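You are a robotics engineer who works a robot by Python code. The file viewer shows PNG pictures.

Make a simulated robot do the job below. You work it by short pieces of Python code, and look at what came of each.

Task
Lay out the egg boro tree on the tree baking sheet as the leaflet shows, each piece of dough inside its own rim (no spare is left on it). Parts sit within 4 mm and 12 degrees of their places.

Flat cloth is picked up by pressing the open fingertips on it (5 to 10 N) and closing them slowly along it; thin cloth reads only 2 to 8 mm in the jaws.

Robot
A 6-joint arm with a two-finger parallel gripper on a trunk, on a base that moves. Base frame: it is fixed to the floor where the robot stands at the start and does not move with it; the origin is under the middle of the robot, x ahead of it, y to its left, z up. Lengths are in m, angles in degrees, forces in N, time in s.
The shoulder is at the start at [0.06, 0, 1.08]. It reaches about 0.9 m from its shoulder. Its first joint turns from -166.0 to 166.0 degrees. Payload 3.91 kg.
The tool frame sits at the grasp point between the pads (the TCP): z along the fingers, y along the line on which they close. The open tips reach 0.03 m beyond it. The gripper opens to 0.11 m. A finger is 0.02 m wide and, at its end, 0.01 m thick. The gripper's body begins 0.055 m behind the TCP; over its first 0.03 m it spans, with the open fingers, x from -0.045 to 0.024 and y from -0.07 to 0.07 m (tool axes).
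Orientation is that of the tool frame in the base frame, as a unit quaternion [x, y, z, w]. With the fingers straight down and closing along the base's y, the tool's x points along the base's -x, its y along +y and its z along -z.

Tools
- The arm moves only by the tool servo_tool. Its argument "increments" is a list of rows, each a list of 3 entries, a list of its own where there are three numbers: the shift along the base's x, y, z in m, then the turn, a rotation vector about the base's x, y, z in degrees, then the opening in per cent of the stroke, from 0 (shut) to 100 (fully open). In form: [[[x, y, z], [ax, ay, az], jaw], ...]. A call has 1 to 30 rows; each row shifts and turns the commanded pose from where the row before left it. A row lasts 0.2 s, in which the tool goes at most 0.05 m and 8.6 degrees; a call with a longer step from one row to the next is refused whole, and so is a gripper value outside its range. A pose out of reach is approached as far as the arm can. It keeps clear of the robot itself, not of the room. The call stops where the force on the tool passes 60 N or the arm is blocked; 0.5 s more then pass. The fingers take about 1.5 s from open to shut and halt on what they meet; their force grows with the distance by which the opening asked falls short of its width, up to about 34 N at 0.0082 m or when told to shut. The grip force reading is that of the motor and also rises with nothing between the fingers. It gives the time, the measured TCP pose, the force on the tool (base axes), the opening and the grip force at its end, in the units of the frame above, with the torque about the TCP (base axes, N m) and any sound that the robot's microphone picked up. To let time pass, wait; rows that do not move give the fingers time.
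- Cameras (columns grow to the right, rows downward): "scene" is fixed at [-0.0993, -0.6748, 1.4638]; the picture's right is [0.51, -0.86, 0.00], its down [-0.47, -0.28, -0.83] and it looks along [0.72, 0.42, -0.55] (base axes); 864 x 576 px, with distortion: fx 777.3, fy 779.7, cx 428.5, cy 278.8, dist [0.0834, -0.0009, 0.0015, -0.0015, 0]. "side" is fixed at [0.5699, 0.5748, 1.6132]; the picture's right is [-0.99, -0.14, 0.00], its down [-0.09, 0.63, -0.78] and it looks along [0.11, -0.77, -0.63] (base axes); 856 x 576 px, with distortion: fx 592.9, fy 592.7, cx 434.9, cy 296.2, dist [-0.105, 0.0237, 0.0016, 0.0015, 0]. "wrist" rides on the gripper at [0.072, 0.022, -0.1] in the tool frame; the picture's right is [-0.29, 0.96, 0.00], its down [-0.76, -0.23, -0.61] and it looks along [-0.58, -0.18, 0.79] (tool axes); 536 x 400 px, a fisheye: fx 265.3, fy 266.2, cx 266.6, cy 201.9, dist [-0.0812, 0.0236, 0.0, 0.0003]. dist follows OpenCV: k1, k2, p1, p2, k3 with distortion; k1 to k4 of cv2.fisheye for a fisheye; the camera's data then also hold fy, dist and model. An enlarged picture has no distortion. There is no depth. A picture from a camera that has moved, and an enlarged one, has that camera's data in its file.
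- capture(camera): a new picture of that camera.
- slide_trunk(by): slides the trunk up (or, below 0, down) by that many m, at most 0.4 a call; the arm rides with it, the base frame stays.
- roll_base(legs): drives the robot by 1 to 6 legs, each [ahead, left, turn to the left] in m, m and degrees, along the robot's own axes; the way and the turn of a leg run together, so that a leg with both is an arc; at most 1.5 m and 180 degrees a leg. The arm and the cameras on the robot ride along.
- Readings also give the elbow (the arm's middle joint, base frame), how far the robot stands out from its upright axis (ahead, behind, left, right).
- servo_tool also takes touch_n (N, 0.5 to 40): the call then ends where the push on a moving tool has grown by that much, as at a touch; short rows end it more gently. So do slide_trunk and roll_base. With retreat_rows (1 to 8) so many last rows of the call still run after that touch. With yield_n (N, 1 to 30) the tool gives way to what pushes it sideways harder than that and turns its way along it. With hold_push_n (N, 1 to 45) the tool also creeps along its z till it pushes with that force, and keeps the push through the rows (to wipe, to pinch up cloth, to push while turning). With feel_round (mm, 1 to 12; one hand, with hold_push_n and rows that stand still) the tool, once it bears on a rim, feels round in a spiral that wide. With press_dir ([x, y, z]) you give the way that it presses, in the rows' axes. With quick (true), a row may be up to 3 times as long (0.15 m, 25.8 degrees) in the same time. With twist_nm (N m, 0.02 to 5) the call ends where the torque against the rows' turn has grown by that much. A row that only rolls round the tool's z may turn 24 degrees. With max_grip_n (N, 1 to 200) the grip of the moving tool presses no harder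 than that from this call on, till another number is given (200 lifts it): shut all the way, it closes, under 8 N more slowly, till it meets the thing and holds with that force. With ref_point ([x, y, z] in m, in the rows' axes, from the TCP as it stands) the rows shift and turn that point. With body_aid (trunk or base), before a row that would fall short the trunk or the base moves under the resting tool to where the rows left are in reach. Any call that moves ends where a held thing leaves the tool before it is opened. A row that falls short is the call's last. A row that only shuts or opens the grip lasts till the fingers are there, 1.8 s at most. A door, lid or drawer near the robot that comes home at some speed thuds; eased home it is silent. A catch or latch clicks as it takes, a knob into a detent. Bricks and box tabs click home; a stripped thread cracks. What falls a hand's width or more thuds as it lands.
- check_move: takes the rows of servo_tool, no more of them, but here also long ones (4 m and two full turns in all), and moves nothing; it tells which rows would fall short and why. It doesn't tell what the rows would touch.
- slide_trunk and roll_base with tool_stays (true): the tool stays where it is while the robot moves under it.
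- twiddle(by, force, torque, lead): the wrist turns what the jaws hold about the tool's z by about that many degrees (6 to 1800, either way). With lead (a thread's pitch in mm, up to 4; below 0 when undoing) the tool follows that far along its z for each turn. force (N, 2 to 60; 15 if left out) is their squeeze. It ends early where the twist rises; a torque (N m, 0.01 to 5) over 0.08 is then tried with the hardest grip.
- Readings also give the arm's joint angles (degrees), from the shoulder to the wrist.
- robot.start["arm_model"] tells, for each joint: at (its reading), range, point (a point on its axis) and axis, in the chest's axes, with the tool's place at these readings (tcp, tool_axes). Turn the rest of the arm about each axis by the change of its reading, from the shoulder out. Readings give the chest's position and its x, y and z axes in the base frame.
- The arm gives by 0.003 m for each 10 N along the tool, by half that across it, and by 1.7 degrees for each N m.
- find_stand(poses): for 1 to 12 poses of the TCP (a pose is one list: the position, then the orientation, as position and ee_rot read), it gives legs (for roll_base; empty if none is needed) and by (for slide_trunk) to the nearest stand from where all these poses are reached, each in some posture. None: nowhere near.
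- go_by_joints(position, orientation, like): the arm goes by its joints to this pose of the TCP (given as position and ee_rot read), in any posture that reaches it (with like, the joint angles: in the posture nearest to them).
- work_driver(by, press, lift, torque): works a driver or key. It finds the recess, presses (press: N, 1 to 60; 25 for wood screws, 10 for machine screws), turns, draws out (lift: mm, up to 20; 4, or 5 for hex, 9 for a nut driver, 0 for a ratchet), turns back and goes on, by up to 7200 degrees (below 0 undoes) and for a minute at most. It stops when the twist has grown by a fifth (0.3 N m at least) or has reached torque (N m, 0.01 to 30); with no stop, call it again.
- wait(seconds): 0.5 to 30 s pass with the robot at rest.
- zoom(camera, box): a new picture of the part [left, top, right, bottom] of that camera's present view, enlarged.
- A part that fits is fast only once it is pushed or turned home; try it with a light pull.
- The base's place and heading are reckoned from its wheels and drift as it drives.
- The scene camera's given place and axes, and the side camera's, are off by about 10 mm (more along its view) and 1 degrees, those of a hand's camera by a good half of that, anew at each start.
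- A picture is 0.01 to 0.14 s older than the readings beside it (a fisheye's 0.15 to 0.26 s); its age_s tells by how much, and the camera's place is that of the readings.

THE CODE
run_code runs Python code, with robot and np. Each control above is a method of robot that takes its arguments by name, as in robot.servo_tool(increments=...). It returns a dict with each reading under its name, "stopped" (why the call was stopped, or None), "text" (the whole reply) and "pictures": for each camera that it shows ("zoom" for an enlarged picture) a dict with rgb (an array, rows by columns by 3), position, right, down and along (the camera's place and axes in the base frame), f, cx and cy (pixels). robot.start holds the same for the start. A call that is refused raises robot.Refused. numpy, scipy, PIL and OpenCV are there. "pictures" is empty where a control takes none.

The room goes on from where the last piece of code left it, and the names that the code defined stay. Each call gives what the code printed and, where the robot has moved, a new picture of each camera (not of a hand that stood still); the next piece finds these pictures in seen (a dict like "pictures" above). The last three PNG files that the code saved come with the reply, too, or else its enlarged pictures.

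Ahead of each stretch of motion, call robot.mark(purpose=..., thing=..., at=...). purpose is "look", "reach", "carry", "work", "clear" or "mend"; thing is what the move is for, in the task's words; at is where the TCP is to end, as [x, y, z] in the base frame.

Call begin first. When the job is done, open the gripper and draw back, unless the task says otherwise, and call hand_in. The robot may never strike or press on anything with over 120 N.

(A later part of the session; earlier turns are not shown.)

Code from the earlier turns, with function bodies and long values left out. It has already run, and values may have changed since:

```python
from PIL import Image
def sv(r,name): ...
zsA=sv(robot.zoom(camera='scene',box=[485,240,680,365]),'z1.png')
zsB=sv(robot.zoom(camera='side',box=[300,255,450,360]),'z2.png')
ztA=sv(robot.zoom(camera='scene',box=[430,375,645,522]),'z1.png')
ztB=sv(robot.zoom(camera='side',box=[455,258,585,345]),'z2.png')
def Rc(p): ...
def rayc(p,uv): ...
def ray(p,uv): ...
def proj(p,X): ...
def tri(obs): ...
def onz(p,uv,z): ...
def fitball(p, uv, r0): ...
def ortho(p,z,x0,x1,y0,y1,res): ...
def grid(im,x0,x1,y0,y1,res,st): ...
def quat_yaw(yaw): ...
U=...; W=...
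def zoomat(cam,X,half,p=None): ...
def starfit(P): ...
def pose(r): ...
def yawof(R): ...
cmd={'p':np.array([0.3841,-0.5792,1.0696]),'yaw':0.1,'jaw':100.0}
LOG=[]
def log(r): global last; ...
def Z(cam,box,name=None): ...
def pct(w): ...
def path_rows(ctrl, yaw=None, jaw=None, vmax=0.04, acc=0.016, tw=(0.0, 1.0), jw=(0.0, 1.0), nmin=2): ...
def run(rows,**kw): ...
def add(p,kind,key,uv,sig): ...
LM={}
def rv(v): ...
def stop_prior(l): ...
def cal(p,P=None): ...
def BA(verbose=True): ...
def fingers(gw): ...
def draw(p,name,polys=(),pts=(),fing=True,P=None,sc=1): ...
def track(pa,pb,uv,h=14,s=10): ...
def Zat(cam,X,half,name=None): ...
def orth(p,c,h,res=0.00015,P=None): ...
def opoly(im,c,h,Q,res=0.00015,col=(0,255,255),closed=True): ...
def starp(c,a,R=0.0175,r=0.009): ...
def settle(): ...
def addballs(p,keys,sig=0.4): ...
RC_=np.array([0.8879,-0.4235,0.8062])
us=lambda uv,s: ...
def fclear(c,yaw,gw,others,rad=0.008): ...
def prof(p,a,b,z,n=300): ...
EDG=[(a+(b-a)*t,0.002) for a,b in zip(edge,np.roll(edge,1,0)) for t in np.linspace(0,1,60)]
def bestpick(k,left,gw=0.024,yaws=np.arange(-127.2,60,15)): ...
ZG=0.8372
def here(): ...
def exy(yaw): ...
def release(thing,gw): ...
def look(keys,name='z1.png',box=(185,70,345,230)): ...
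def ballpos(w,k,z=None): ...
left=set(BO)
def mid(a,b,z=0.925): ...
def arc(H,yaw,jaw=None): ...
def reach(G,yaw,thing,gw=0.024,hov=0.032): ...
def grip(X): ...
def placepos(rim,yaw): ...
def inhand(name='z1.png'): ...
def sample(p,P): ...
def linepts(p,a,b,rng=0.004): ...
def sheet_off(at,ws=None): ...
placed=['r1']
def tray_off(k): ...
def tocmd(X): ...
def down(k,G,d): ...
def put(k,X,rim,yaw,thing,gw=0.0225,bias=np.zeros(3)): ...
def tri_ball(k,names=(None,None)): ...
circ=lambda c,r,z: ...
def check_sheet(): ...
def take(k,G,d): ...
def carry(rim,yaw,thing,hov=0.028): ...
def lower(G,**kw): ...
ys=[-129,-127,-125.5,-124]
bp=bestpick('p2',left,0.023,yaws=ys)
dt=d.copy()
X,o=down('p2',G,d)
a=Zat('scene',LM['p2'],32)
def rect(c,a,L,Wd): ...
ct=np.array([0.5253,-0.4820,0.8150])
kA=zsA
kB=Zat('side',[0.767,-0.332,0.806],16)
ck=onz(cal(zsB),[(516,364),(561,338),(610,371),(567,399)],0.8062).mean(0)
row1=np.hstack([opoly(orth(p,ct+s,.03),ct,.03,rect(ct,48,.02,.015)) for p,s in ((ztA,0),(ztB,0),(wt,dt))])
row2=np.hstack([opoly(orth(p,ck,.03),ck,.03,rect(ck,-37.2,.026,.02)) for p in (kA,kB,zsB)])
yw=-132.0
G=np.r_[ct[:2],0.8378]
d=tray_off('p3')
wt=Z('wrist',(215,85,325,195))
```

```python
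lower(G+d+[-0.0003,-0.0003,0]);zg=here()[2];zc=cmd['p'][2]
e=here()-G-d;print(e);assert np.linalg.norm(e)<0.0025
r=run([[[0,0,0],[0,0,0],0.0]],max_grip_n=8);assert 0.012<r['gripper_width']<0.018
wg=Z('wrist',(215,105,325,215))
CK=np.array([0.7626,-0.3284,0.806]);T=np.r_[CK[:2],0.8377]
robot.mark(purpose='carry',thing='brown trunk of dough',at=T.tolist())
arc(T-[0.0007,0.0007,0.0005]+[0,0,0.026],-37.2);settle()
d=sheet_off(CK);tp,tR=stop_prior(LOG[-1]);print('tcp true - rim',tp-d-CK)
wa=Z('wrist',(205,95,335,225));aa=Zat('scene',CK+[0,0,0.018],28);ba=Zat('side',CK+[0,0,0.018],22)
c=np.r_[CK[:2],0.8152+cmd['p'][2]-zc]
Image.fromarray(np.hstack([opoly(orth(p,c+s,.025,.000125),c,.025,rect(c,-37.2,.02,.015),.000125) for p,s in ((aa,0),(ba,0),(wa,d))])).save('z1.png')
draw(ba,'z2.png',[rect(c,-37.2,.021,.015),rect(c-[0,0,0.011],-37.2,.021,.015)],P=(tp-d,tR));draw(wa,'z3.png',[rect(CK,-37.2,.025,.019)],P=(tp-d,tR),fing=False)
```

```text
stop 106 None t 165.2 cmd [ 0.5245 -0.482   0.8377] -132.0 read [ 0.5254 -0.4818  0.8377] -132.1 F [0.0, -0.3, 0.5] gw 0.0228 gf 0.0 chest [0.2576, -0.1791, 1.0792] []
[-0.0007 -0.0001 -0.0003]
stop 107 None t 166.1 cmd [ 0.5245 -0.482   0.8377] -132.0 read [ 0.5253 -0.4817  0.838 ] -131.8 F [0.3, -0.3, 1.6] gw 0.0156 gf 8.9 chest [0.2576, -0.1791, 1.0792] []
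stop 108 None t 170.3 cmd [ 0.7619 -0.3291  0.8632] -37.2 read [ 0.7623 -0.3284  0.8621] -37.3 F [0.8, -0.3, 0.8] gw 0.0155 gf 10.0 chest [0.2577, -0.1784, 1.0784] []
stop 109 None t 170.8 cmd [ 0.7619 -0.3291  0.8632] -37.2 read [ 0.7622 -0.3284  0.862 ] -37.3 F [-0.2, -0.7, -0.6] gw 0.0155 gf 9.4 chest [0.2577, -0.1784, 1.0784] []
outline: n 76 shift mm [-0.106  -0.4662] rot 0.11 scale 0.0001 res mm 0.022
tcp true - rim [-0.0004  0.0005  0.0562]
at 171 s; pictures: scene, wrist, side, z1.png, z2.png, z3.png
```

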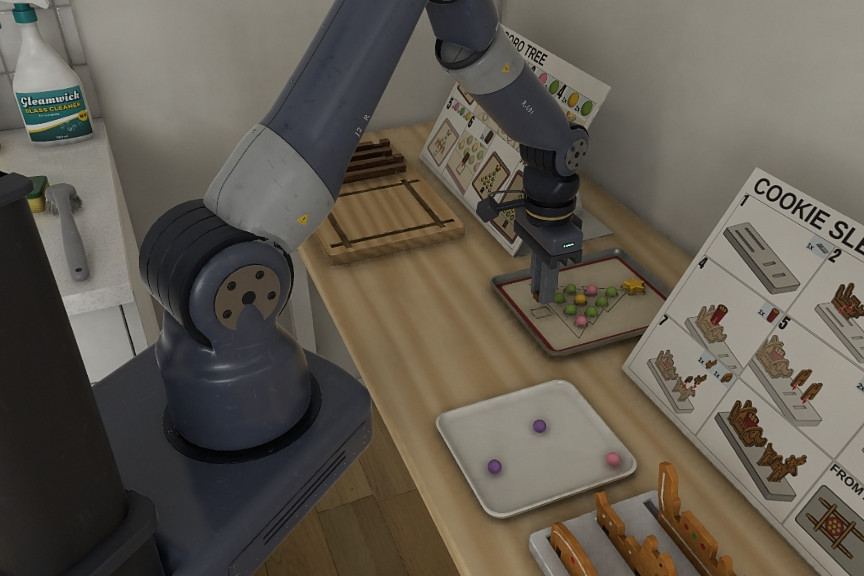

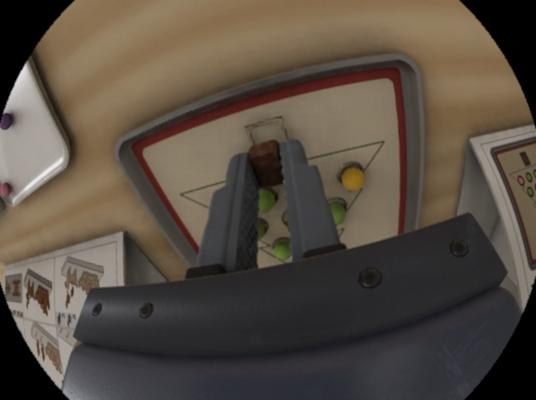

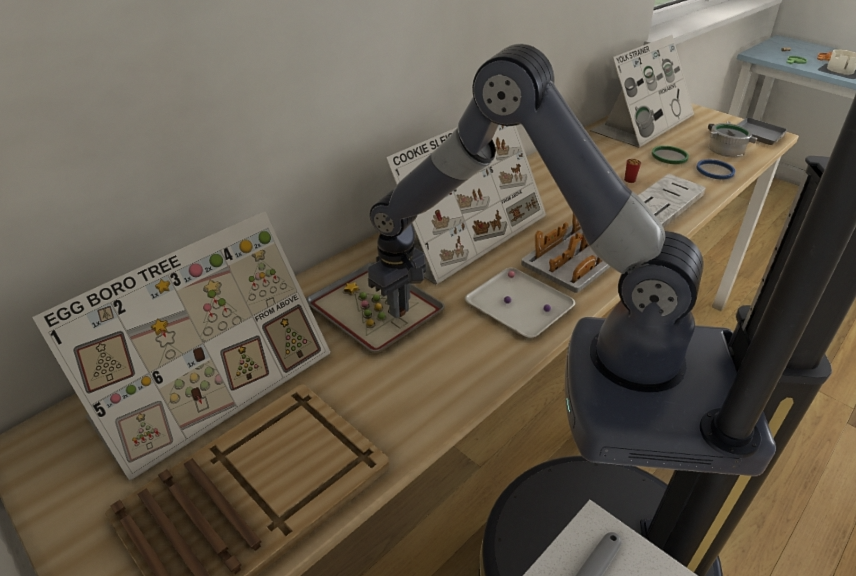

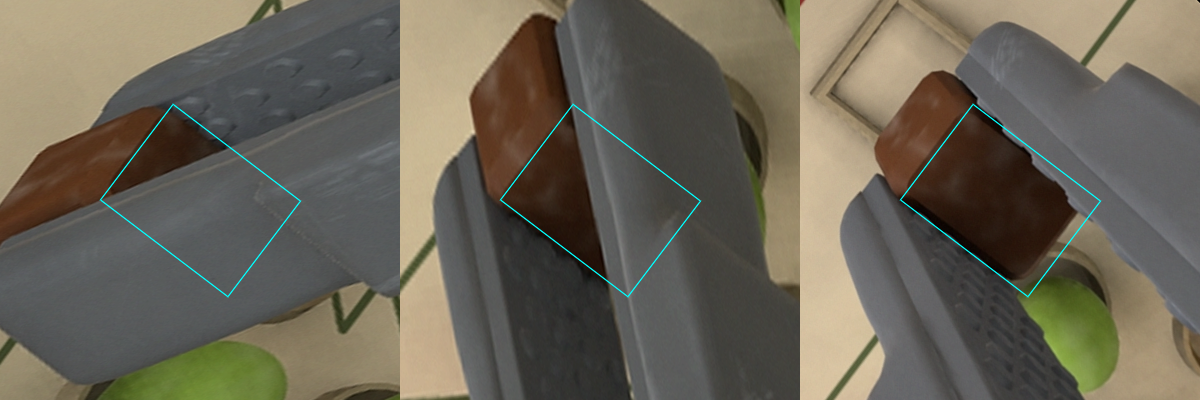

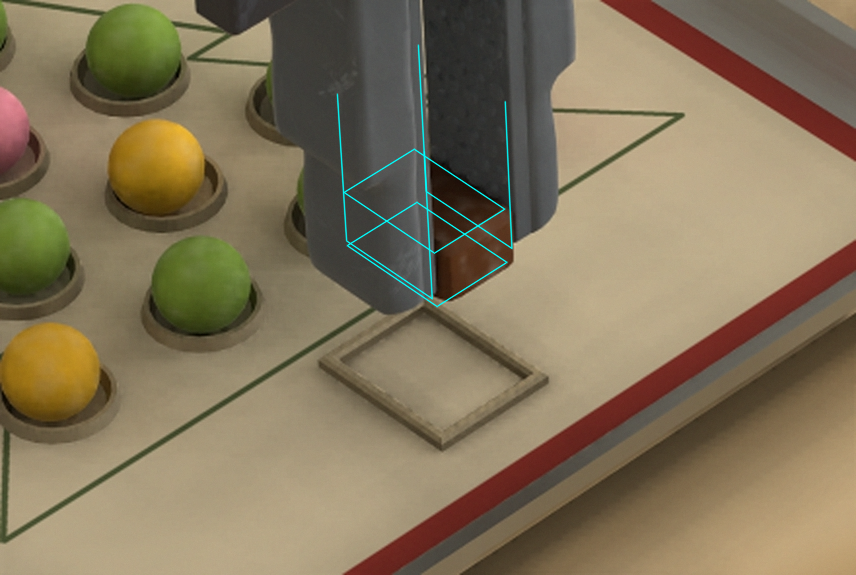

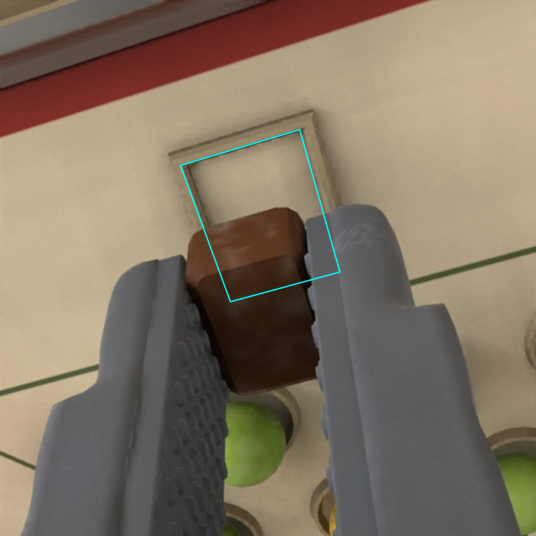

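```python
T=cmd['p']+0.0011*W-0.0001*U;T[2]=0.8378;h=cmd['p'][2]-T[2]
run(path_rows([T+[0,0,h*0.9],T+[0,0,h*0.6],T],vmax=0.006,acc=0.0025));r=settle();print(r['mean force'])
wa=Z('wrist',(205,95,335,225));aa=Zat('scene',CK+[0,0,0.006],22);ba=Zat('side',CK+[0,0,0.006],18)
for p,n in ((wa,'z1.png'),(aa,'z2.png'),(ba,'z3.png')): draw(p,n,fing=False)
```

```text
stop 110 None t 172.6 cmd [ 0.7627 -0.3299  0.8378] -37.2 read [ 0.7636 -0.33    0.8383] -37.3 F [-0.4, 0.6, 0.0] gw 0.0155 gf 9.2 chest [0.2578, -0.1784, 1.0784] []
stop 111 None t 173.1 cmd [ 0.7627 -0.3299  0.8378] -37.2 read [ 0.7636 -0.33    0.8385] -37.3 F [0.6, 0.3, -0.5] gw 0.0155 gf 8.6 chest [0.2578, -0.1784, 1.0784] []
[0.01, -0.15, -0.29]
at 173 s; pictures: scene, wrist, side, z1.png, z2.png, z3.png
```

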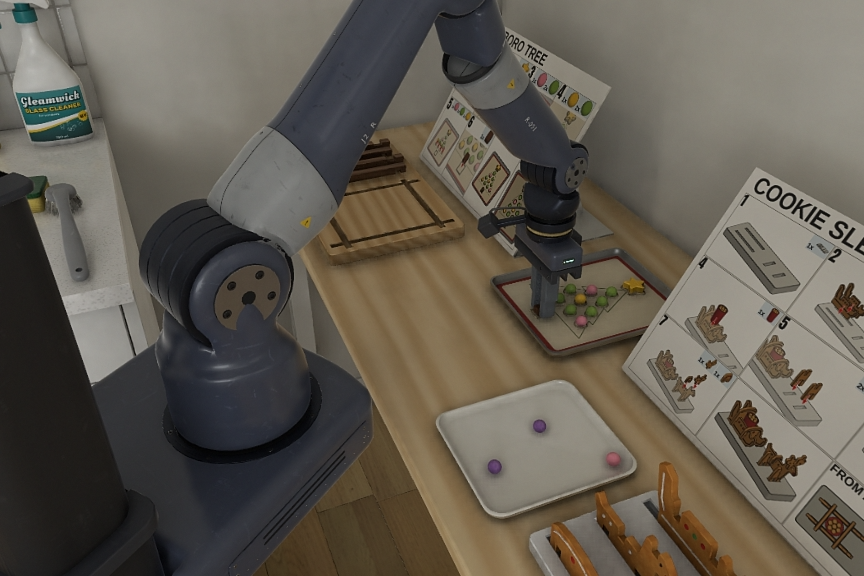

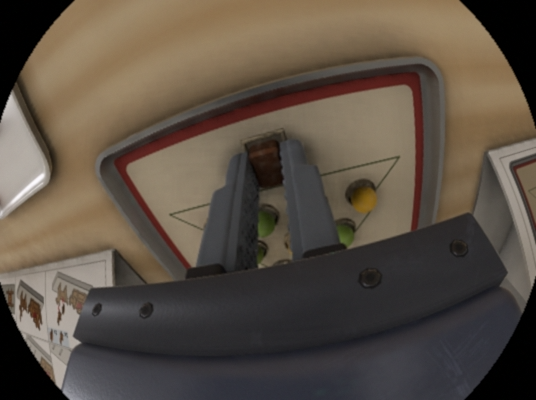

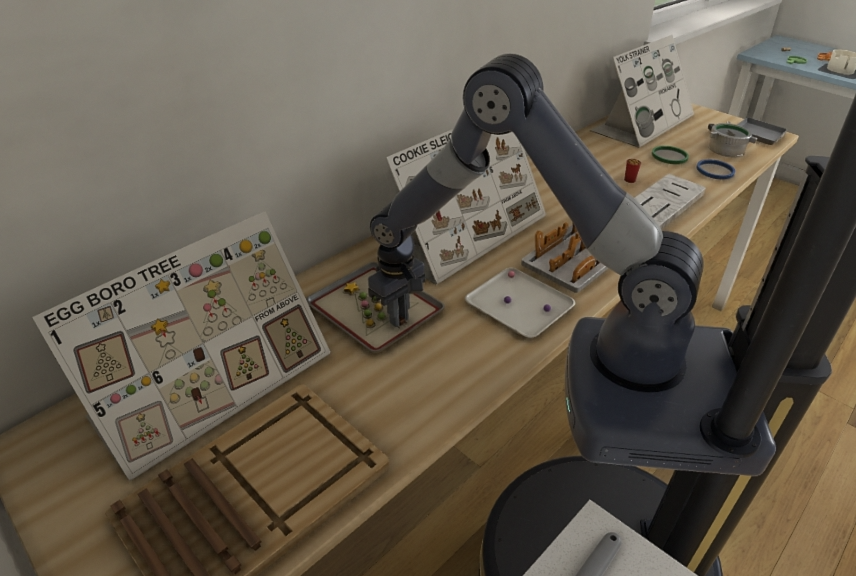

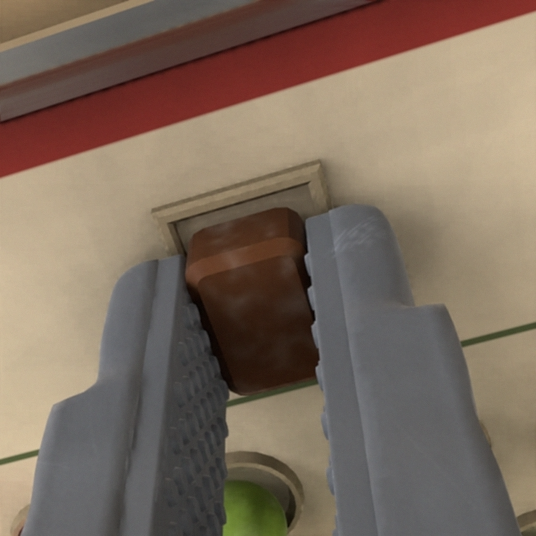

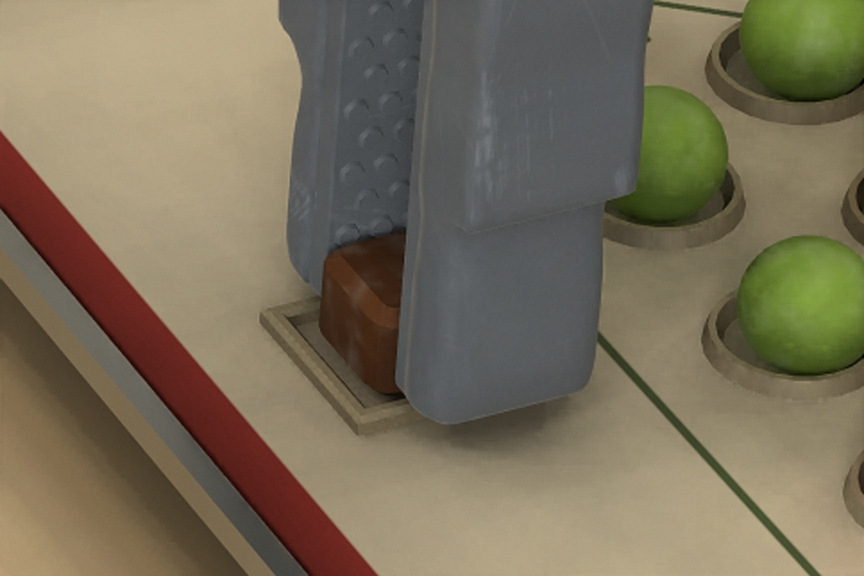

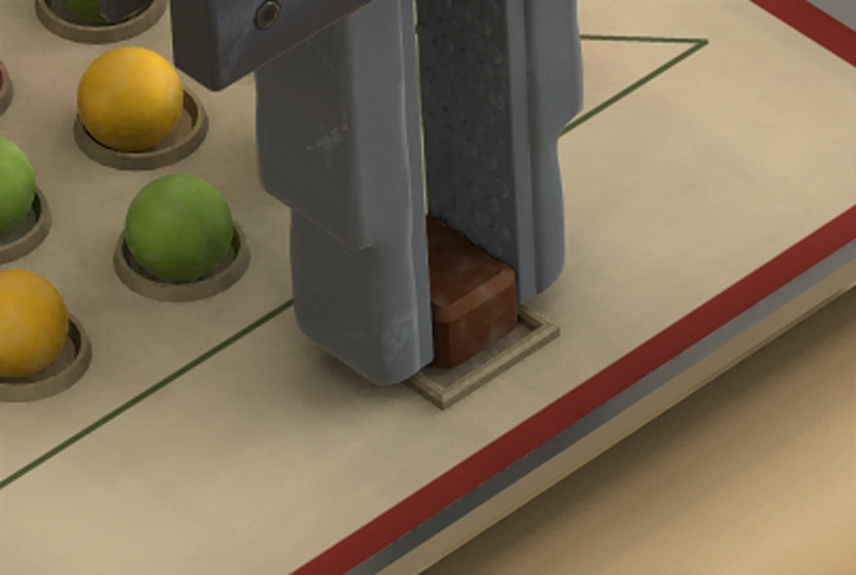

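```python
release('brown trunk of dough',0.025)
E=np.array([0.68,-0.24,1.0]);p=cmd['p']
robot.mark(purpose='clear',thing='tree baking sheet',at=E.tolist())
run(path_rows([p+[0,0,0.06],p+[0,0,0.12],E],jaw=100.0,jw=(0.12,0.8),vmax=0.03,acc=0.008));robot.wait(seconds=1.0);settle()
for k in placed: tri_ball(k)
fa=Z('scene',[520,262,664,346]);fb=Z('side',[330,272,426,338]);draw(fa,'z1.png',fing=False);draw(fb,'z2.png',fing=False)
c1=np.r_[RC_[:2],0.8152];c2=np.r_[CK[:2],0.815]
r1_=np.hstack([opoly(orth(Zat(cam,c1,20),c1,.03),c1,.03,starp(c1,-37.2,.017,.0075)) for cam in ('scene','side')])
r2_=np.hstack([opoly(orth(Zat(cam,c2,20),c2,.03),c2,.03,rect(c2,-37.2,.02,.015)) for cam in ('scene','side')])
Image.fromarray(np.vstack([r1_,r2_])).save('z3.png')
```

```text
stop 112 None t 173.7 cmd [ 0.7627 -0.3299  0.8378] -37.2 read [ 0.764 -0.33   0.838] -36.8 F [0.0, -0.6, 0.3] gw 0.0256 gf 0.1 chest [0.2578, -0.1784, 1.0784] []
stop 113 None t 176.8 cmd [ 0.68 -0.24  1.  ] -37.2 read [ 0.6821 -0.2395  1.0003] -36.9 F [0.0, -1.2, 0.1] gw 0.1096 gf 0.0 chest [0.2573, -0.1781, 1.0784] []
stop 114 None t 178.3 cmd [ 0.68 -0.24  1.  ] -37.2 read [ 0.6821 -0.2395  1.0004] -36.9 F [-0.4, 1.2, -0.1] gw 0.1096 gf 0.1 chest [0.2573, -0.1781, 1.0784] []
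r1 off mm [-1.1  0.3] z 0.81 miss 0.09
r22 off mm [-0.9 -0.5] z 0.8098 miss 0.16
r21 off mm [ 1.1 -0.9] z 0.81 miss 0.08
r32 off mm [1.1 0.4] z 0.81 miss 0.05
r31 off mm [ 0.3 -1.4] z 0.81 miss 0.08
r33 off mm [-1.8 -0.2] z 0.81 miss 0.08
r43 off mm [-0.1 -1.6] z 0.81 miss 0.07
r42 off mm [0.1 0.1] z 0.8099 miss 0.02
r41 off mm [ 1.1 -0.4] z 0.81 miss 0.03
r44 off mm [-0.1 -0.4] z 0.8099 miss 0.2
at 178 s; pictures: scene, wrist, side, z1.png, z2.png, z3.png
```

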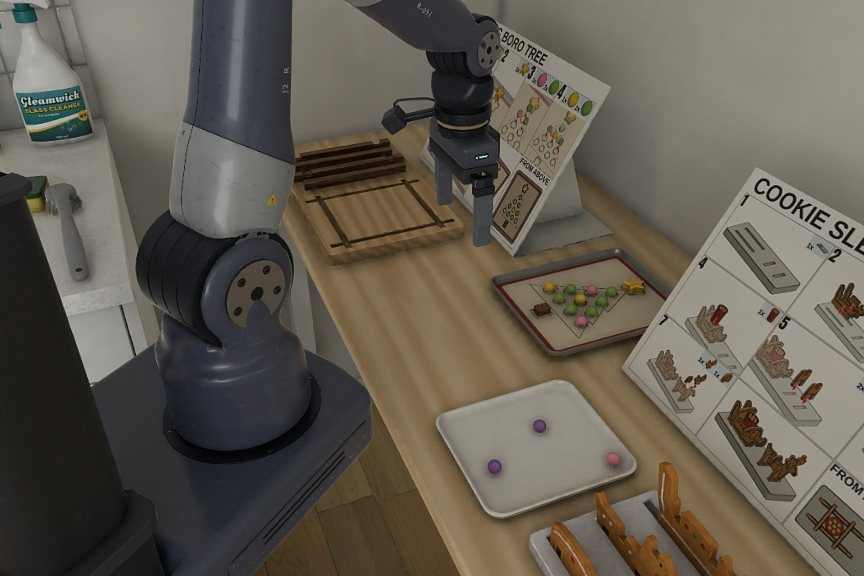

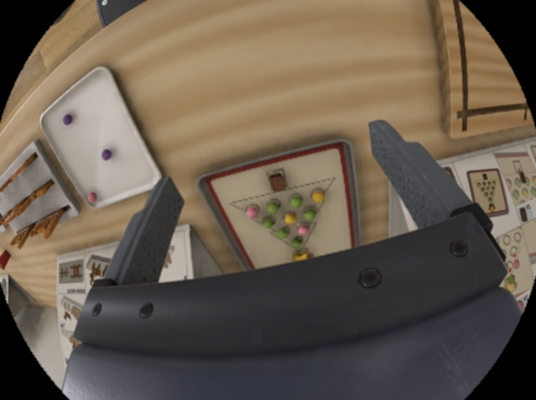

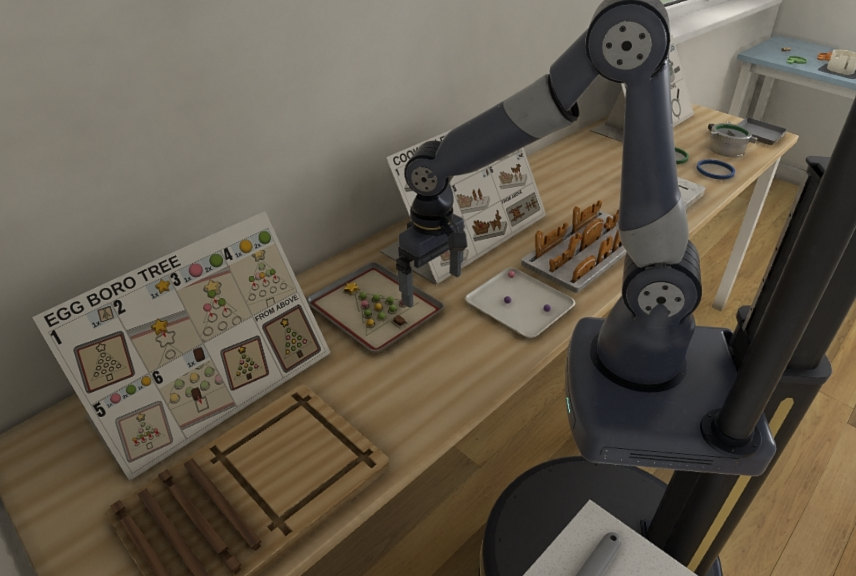

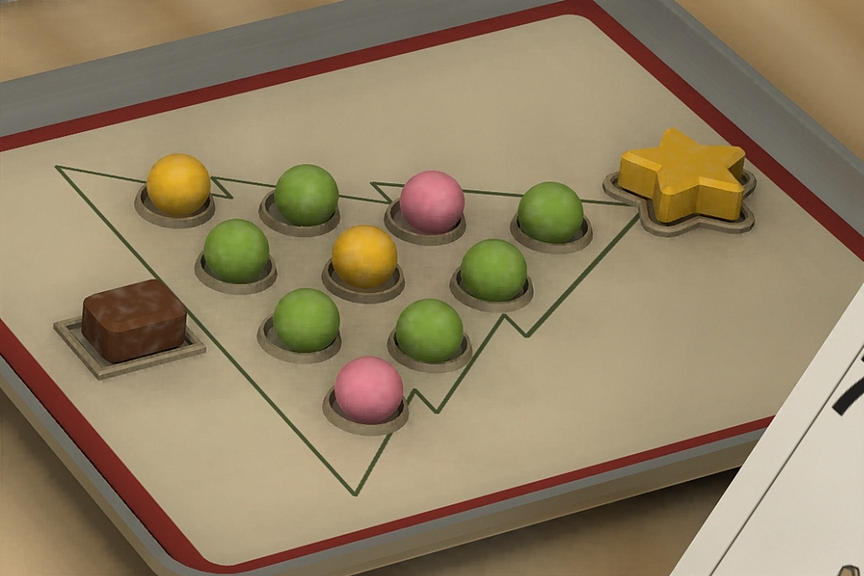

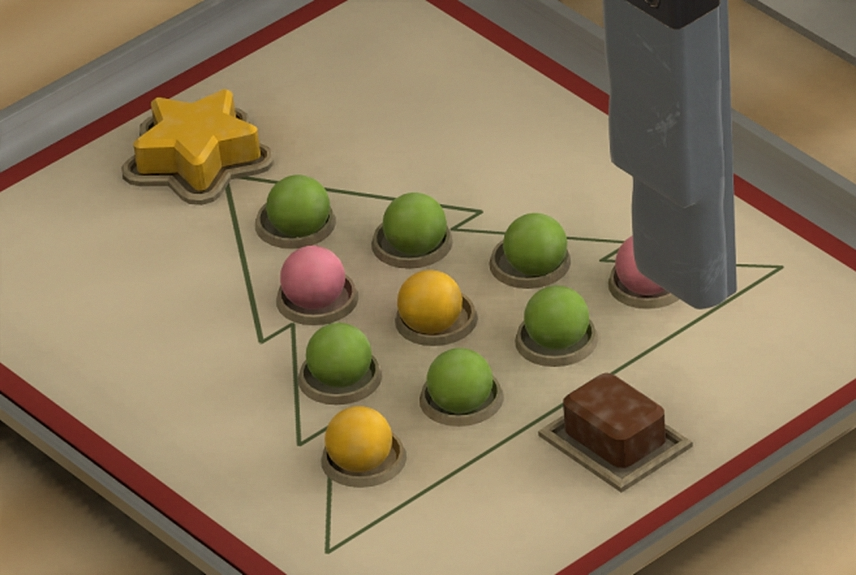

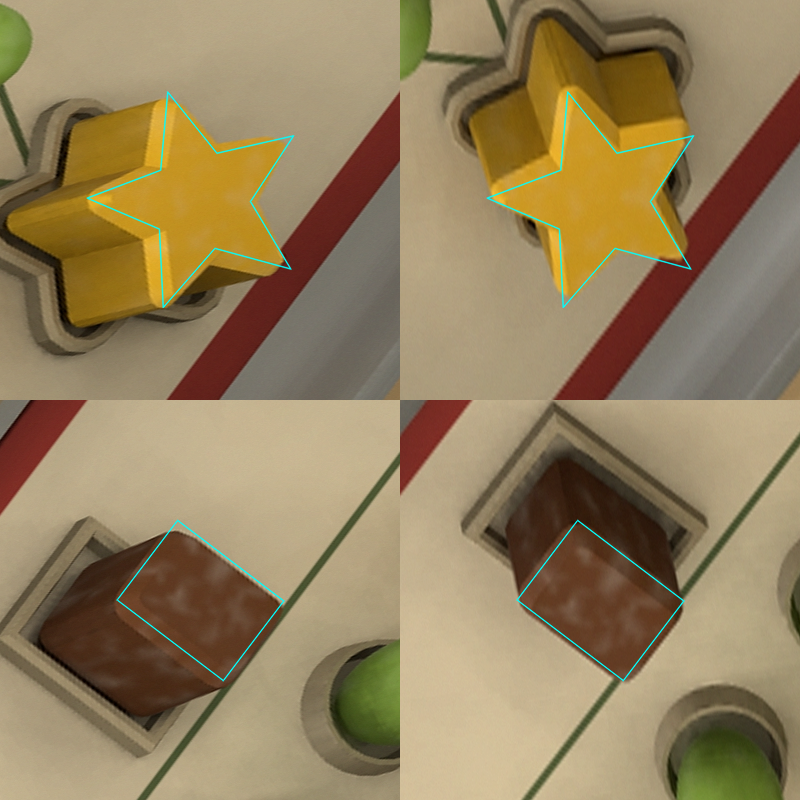

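Request:
hand_in()

```text
Handed in.
```

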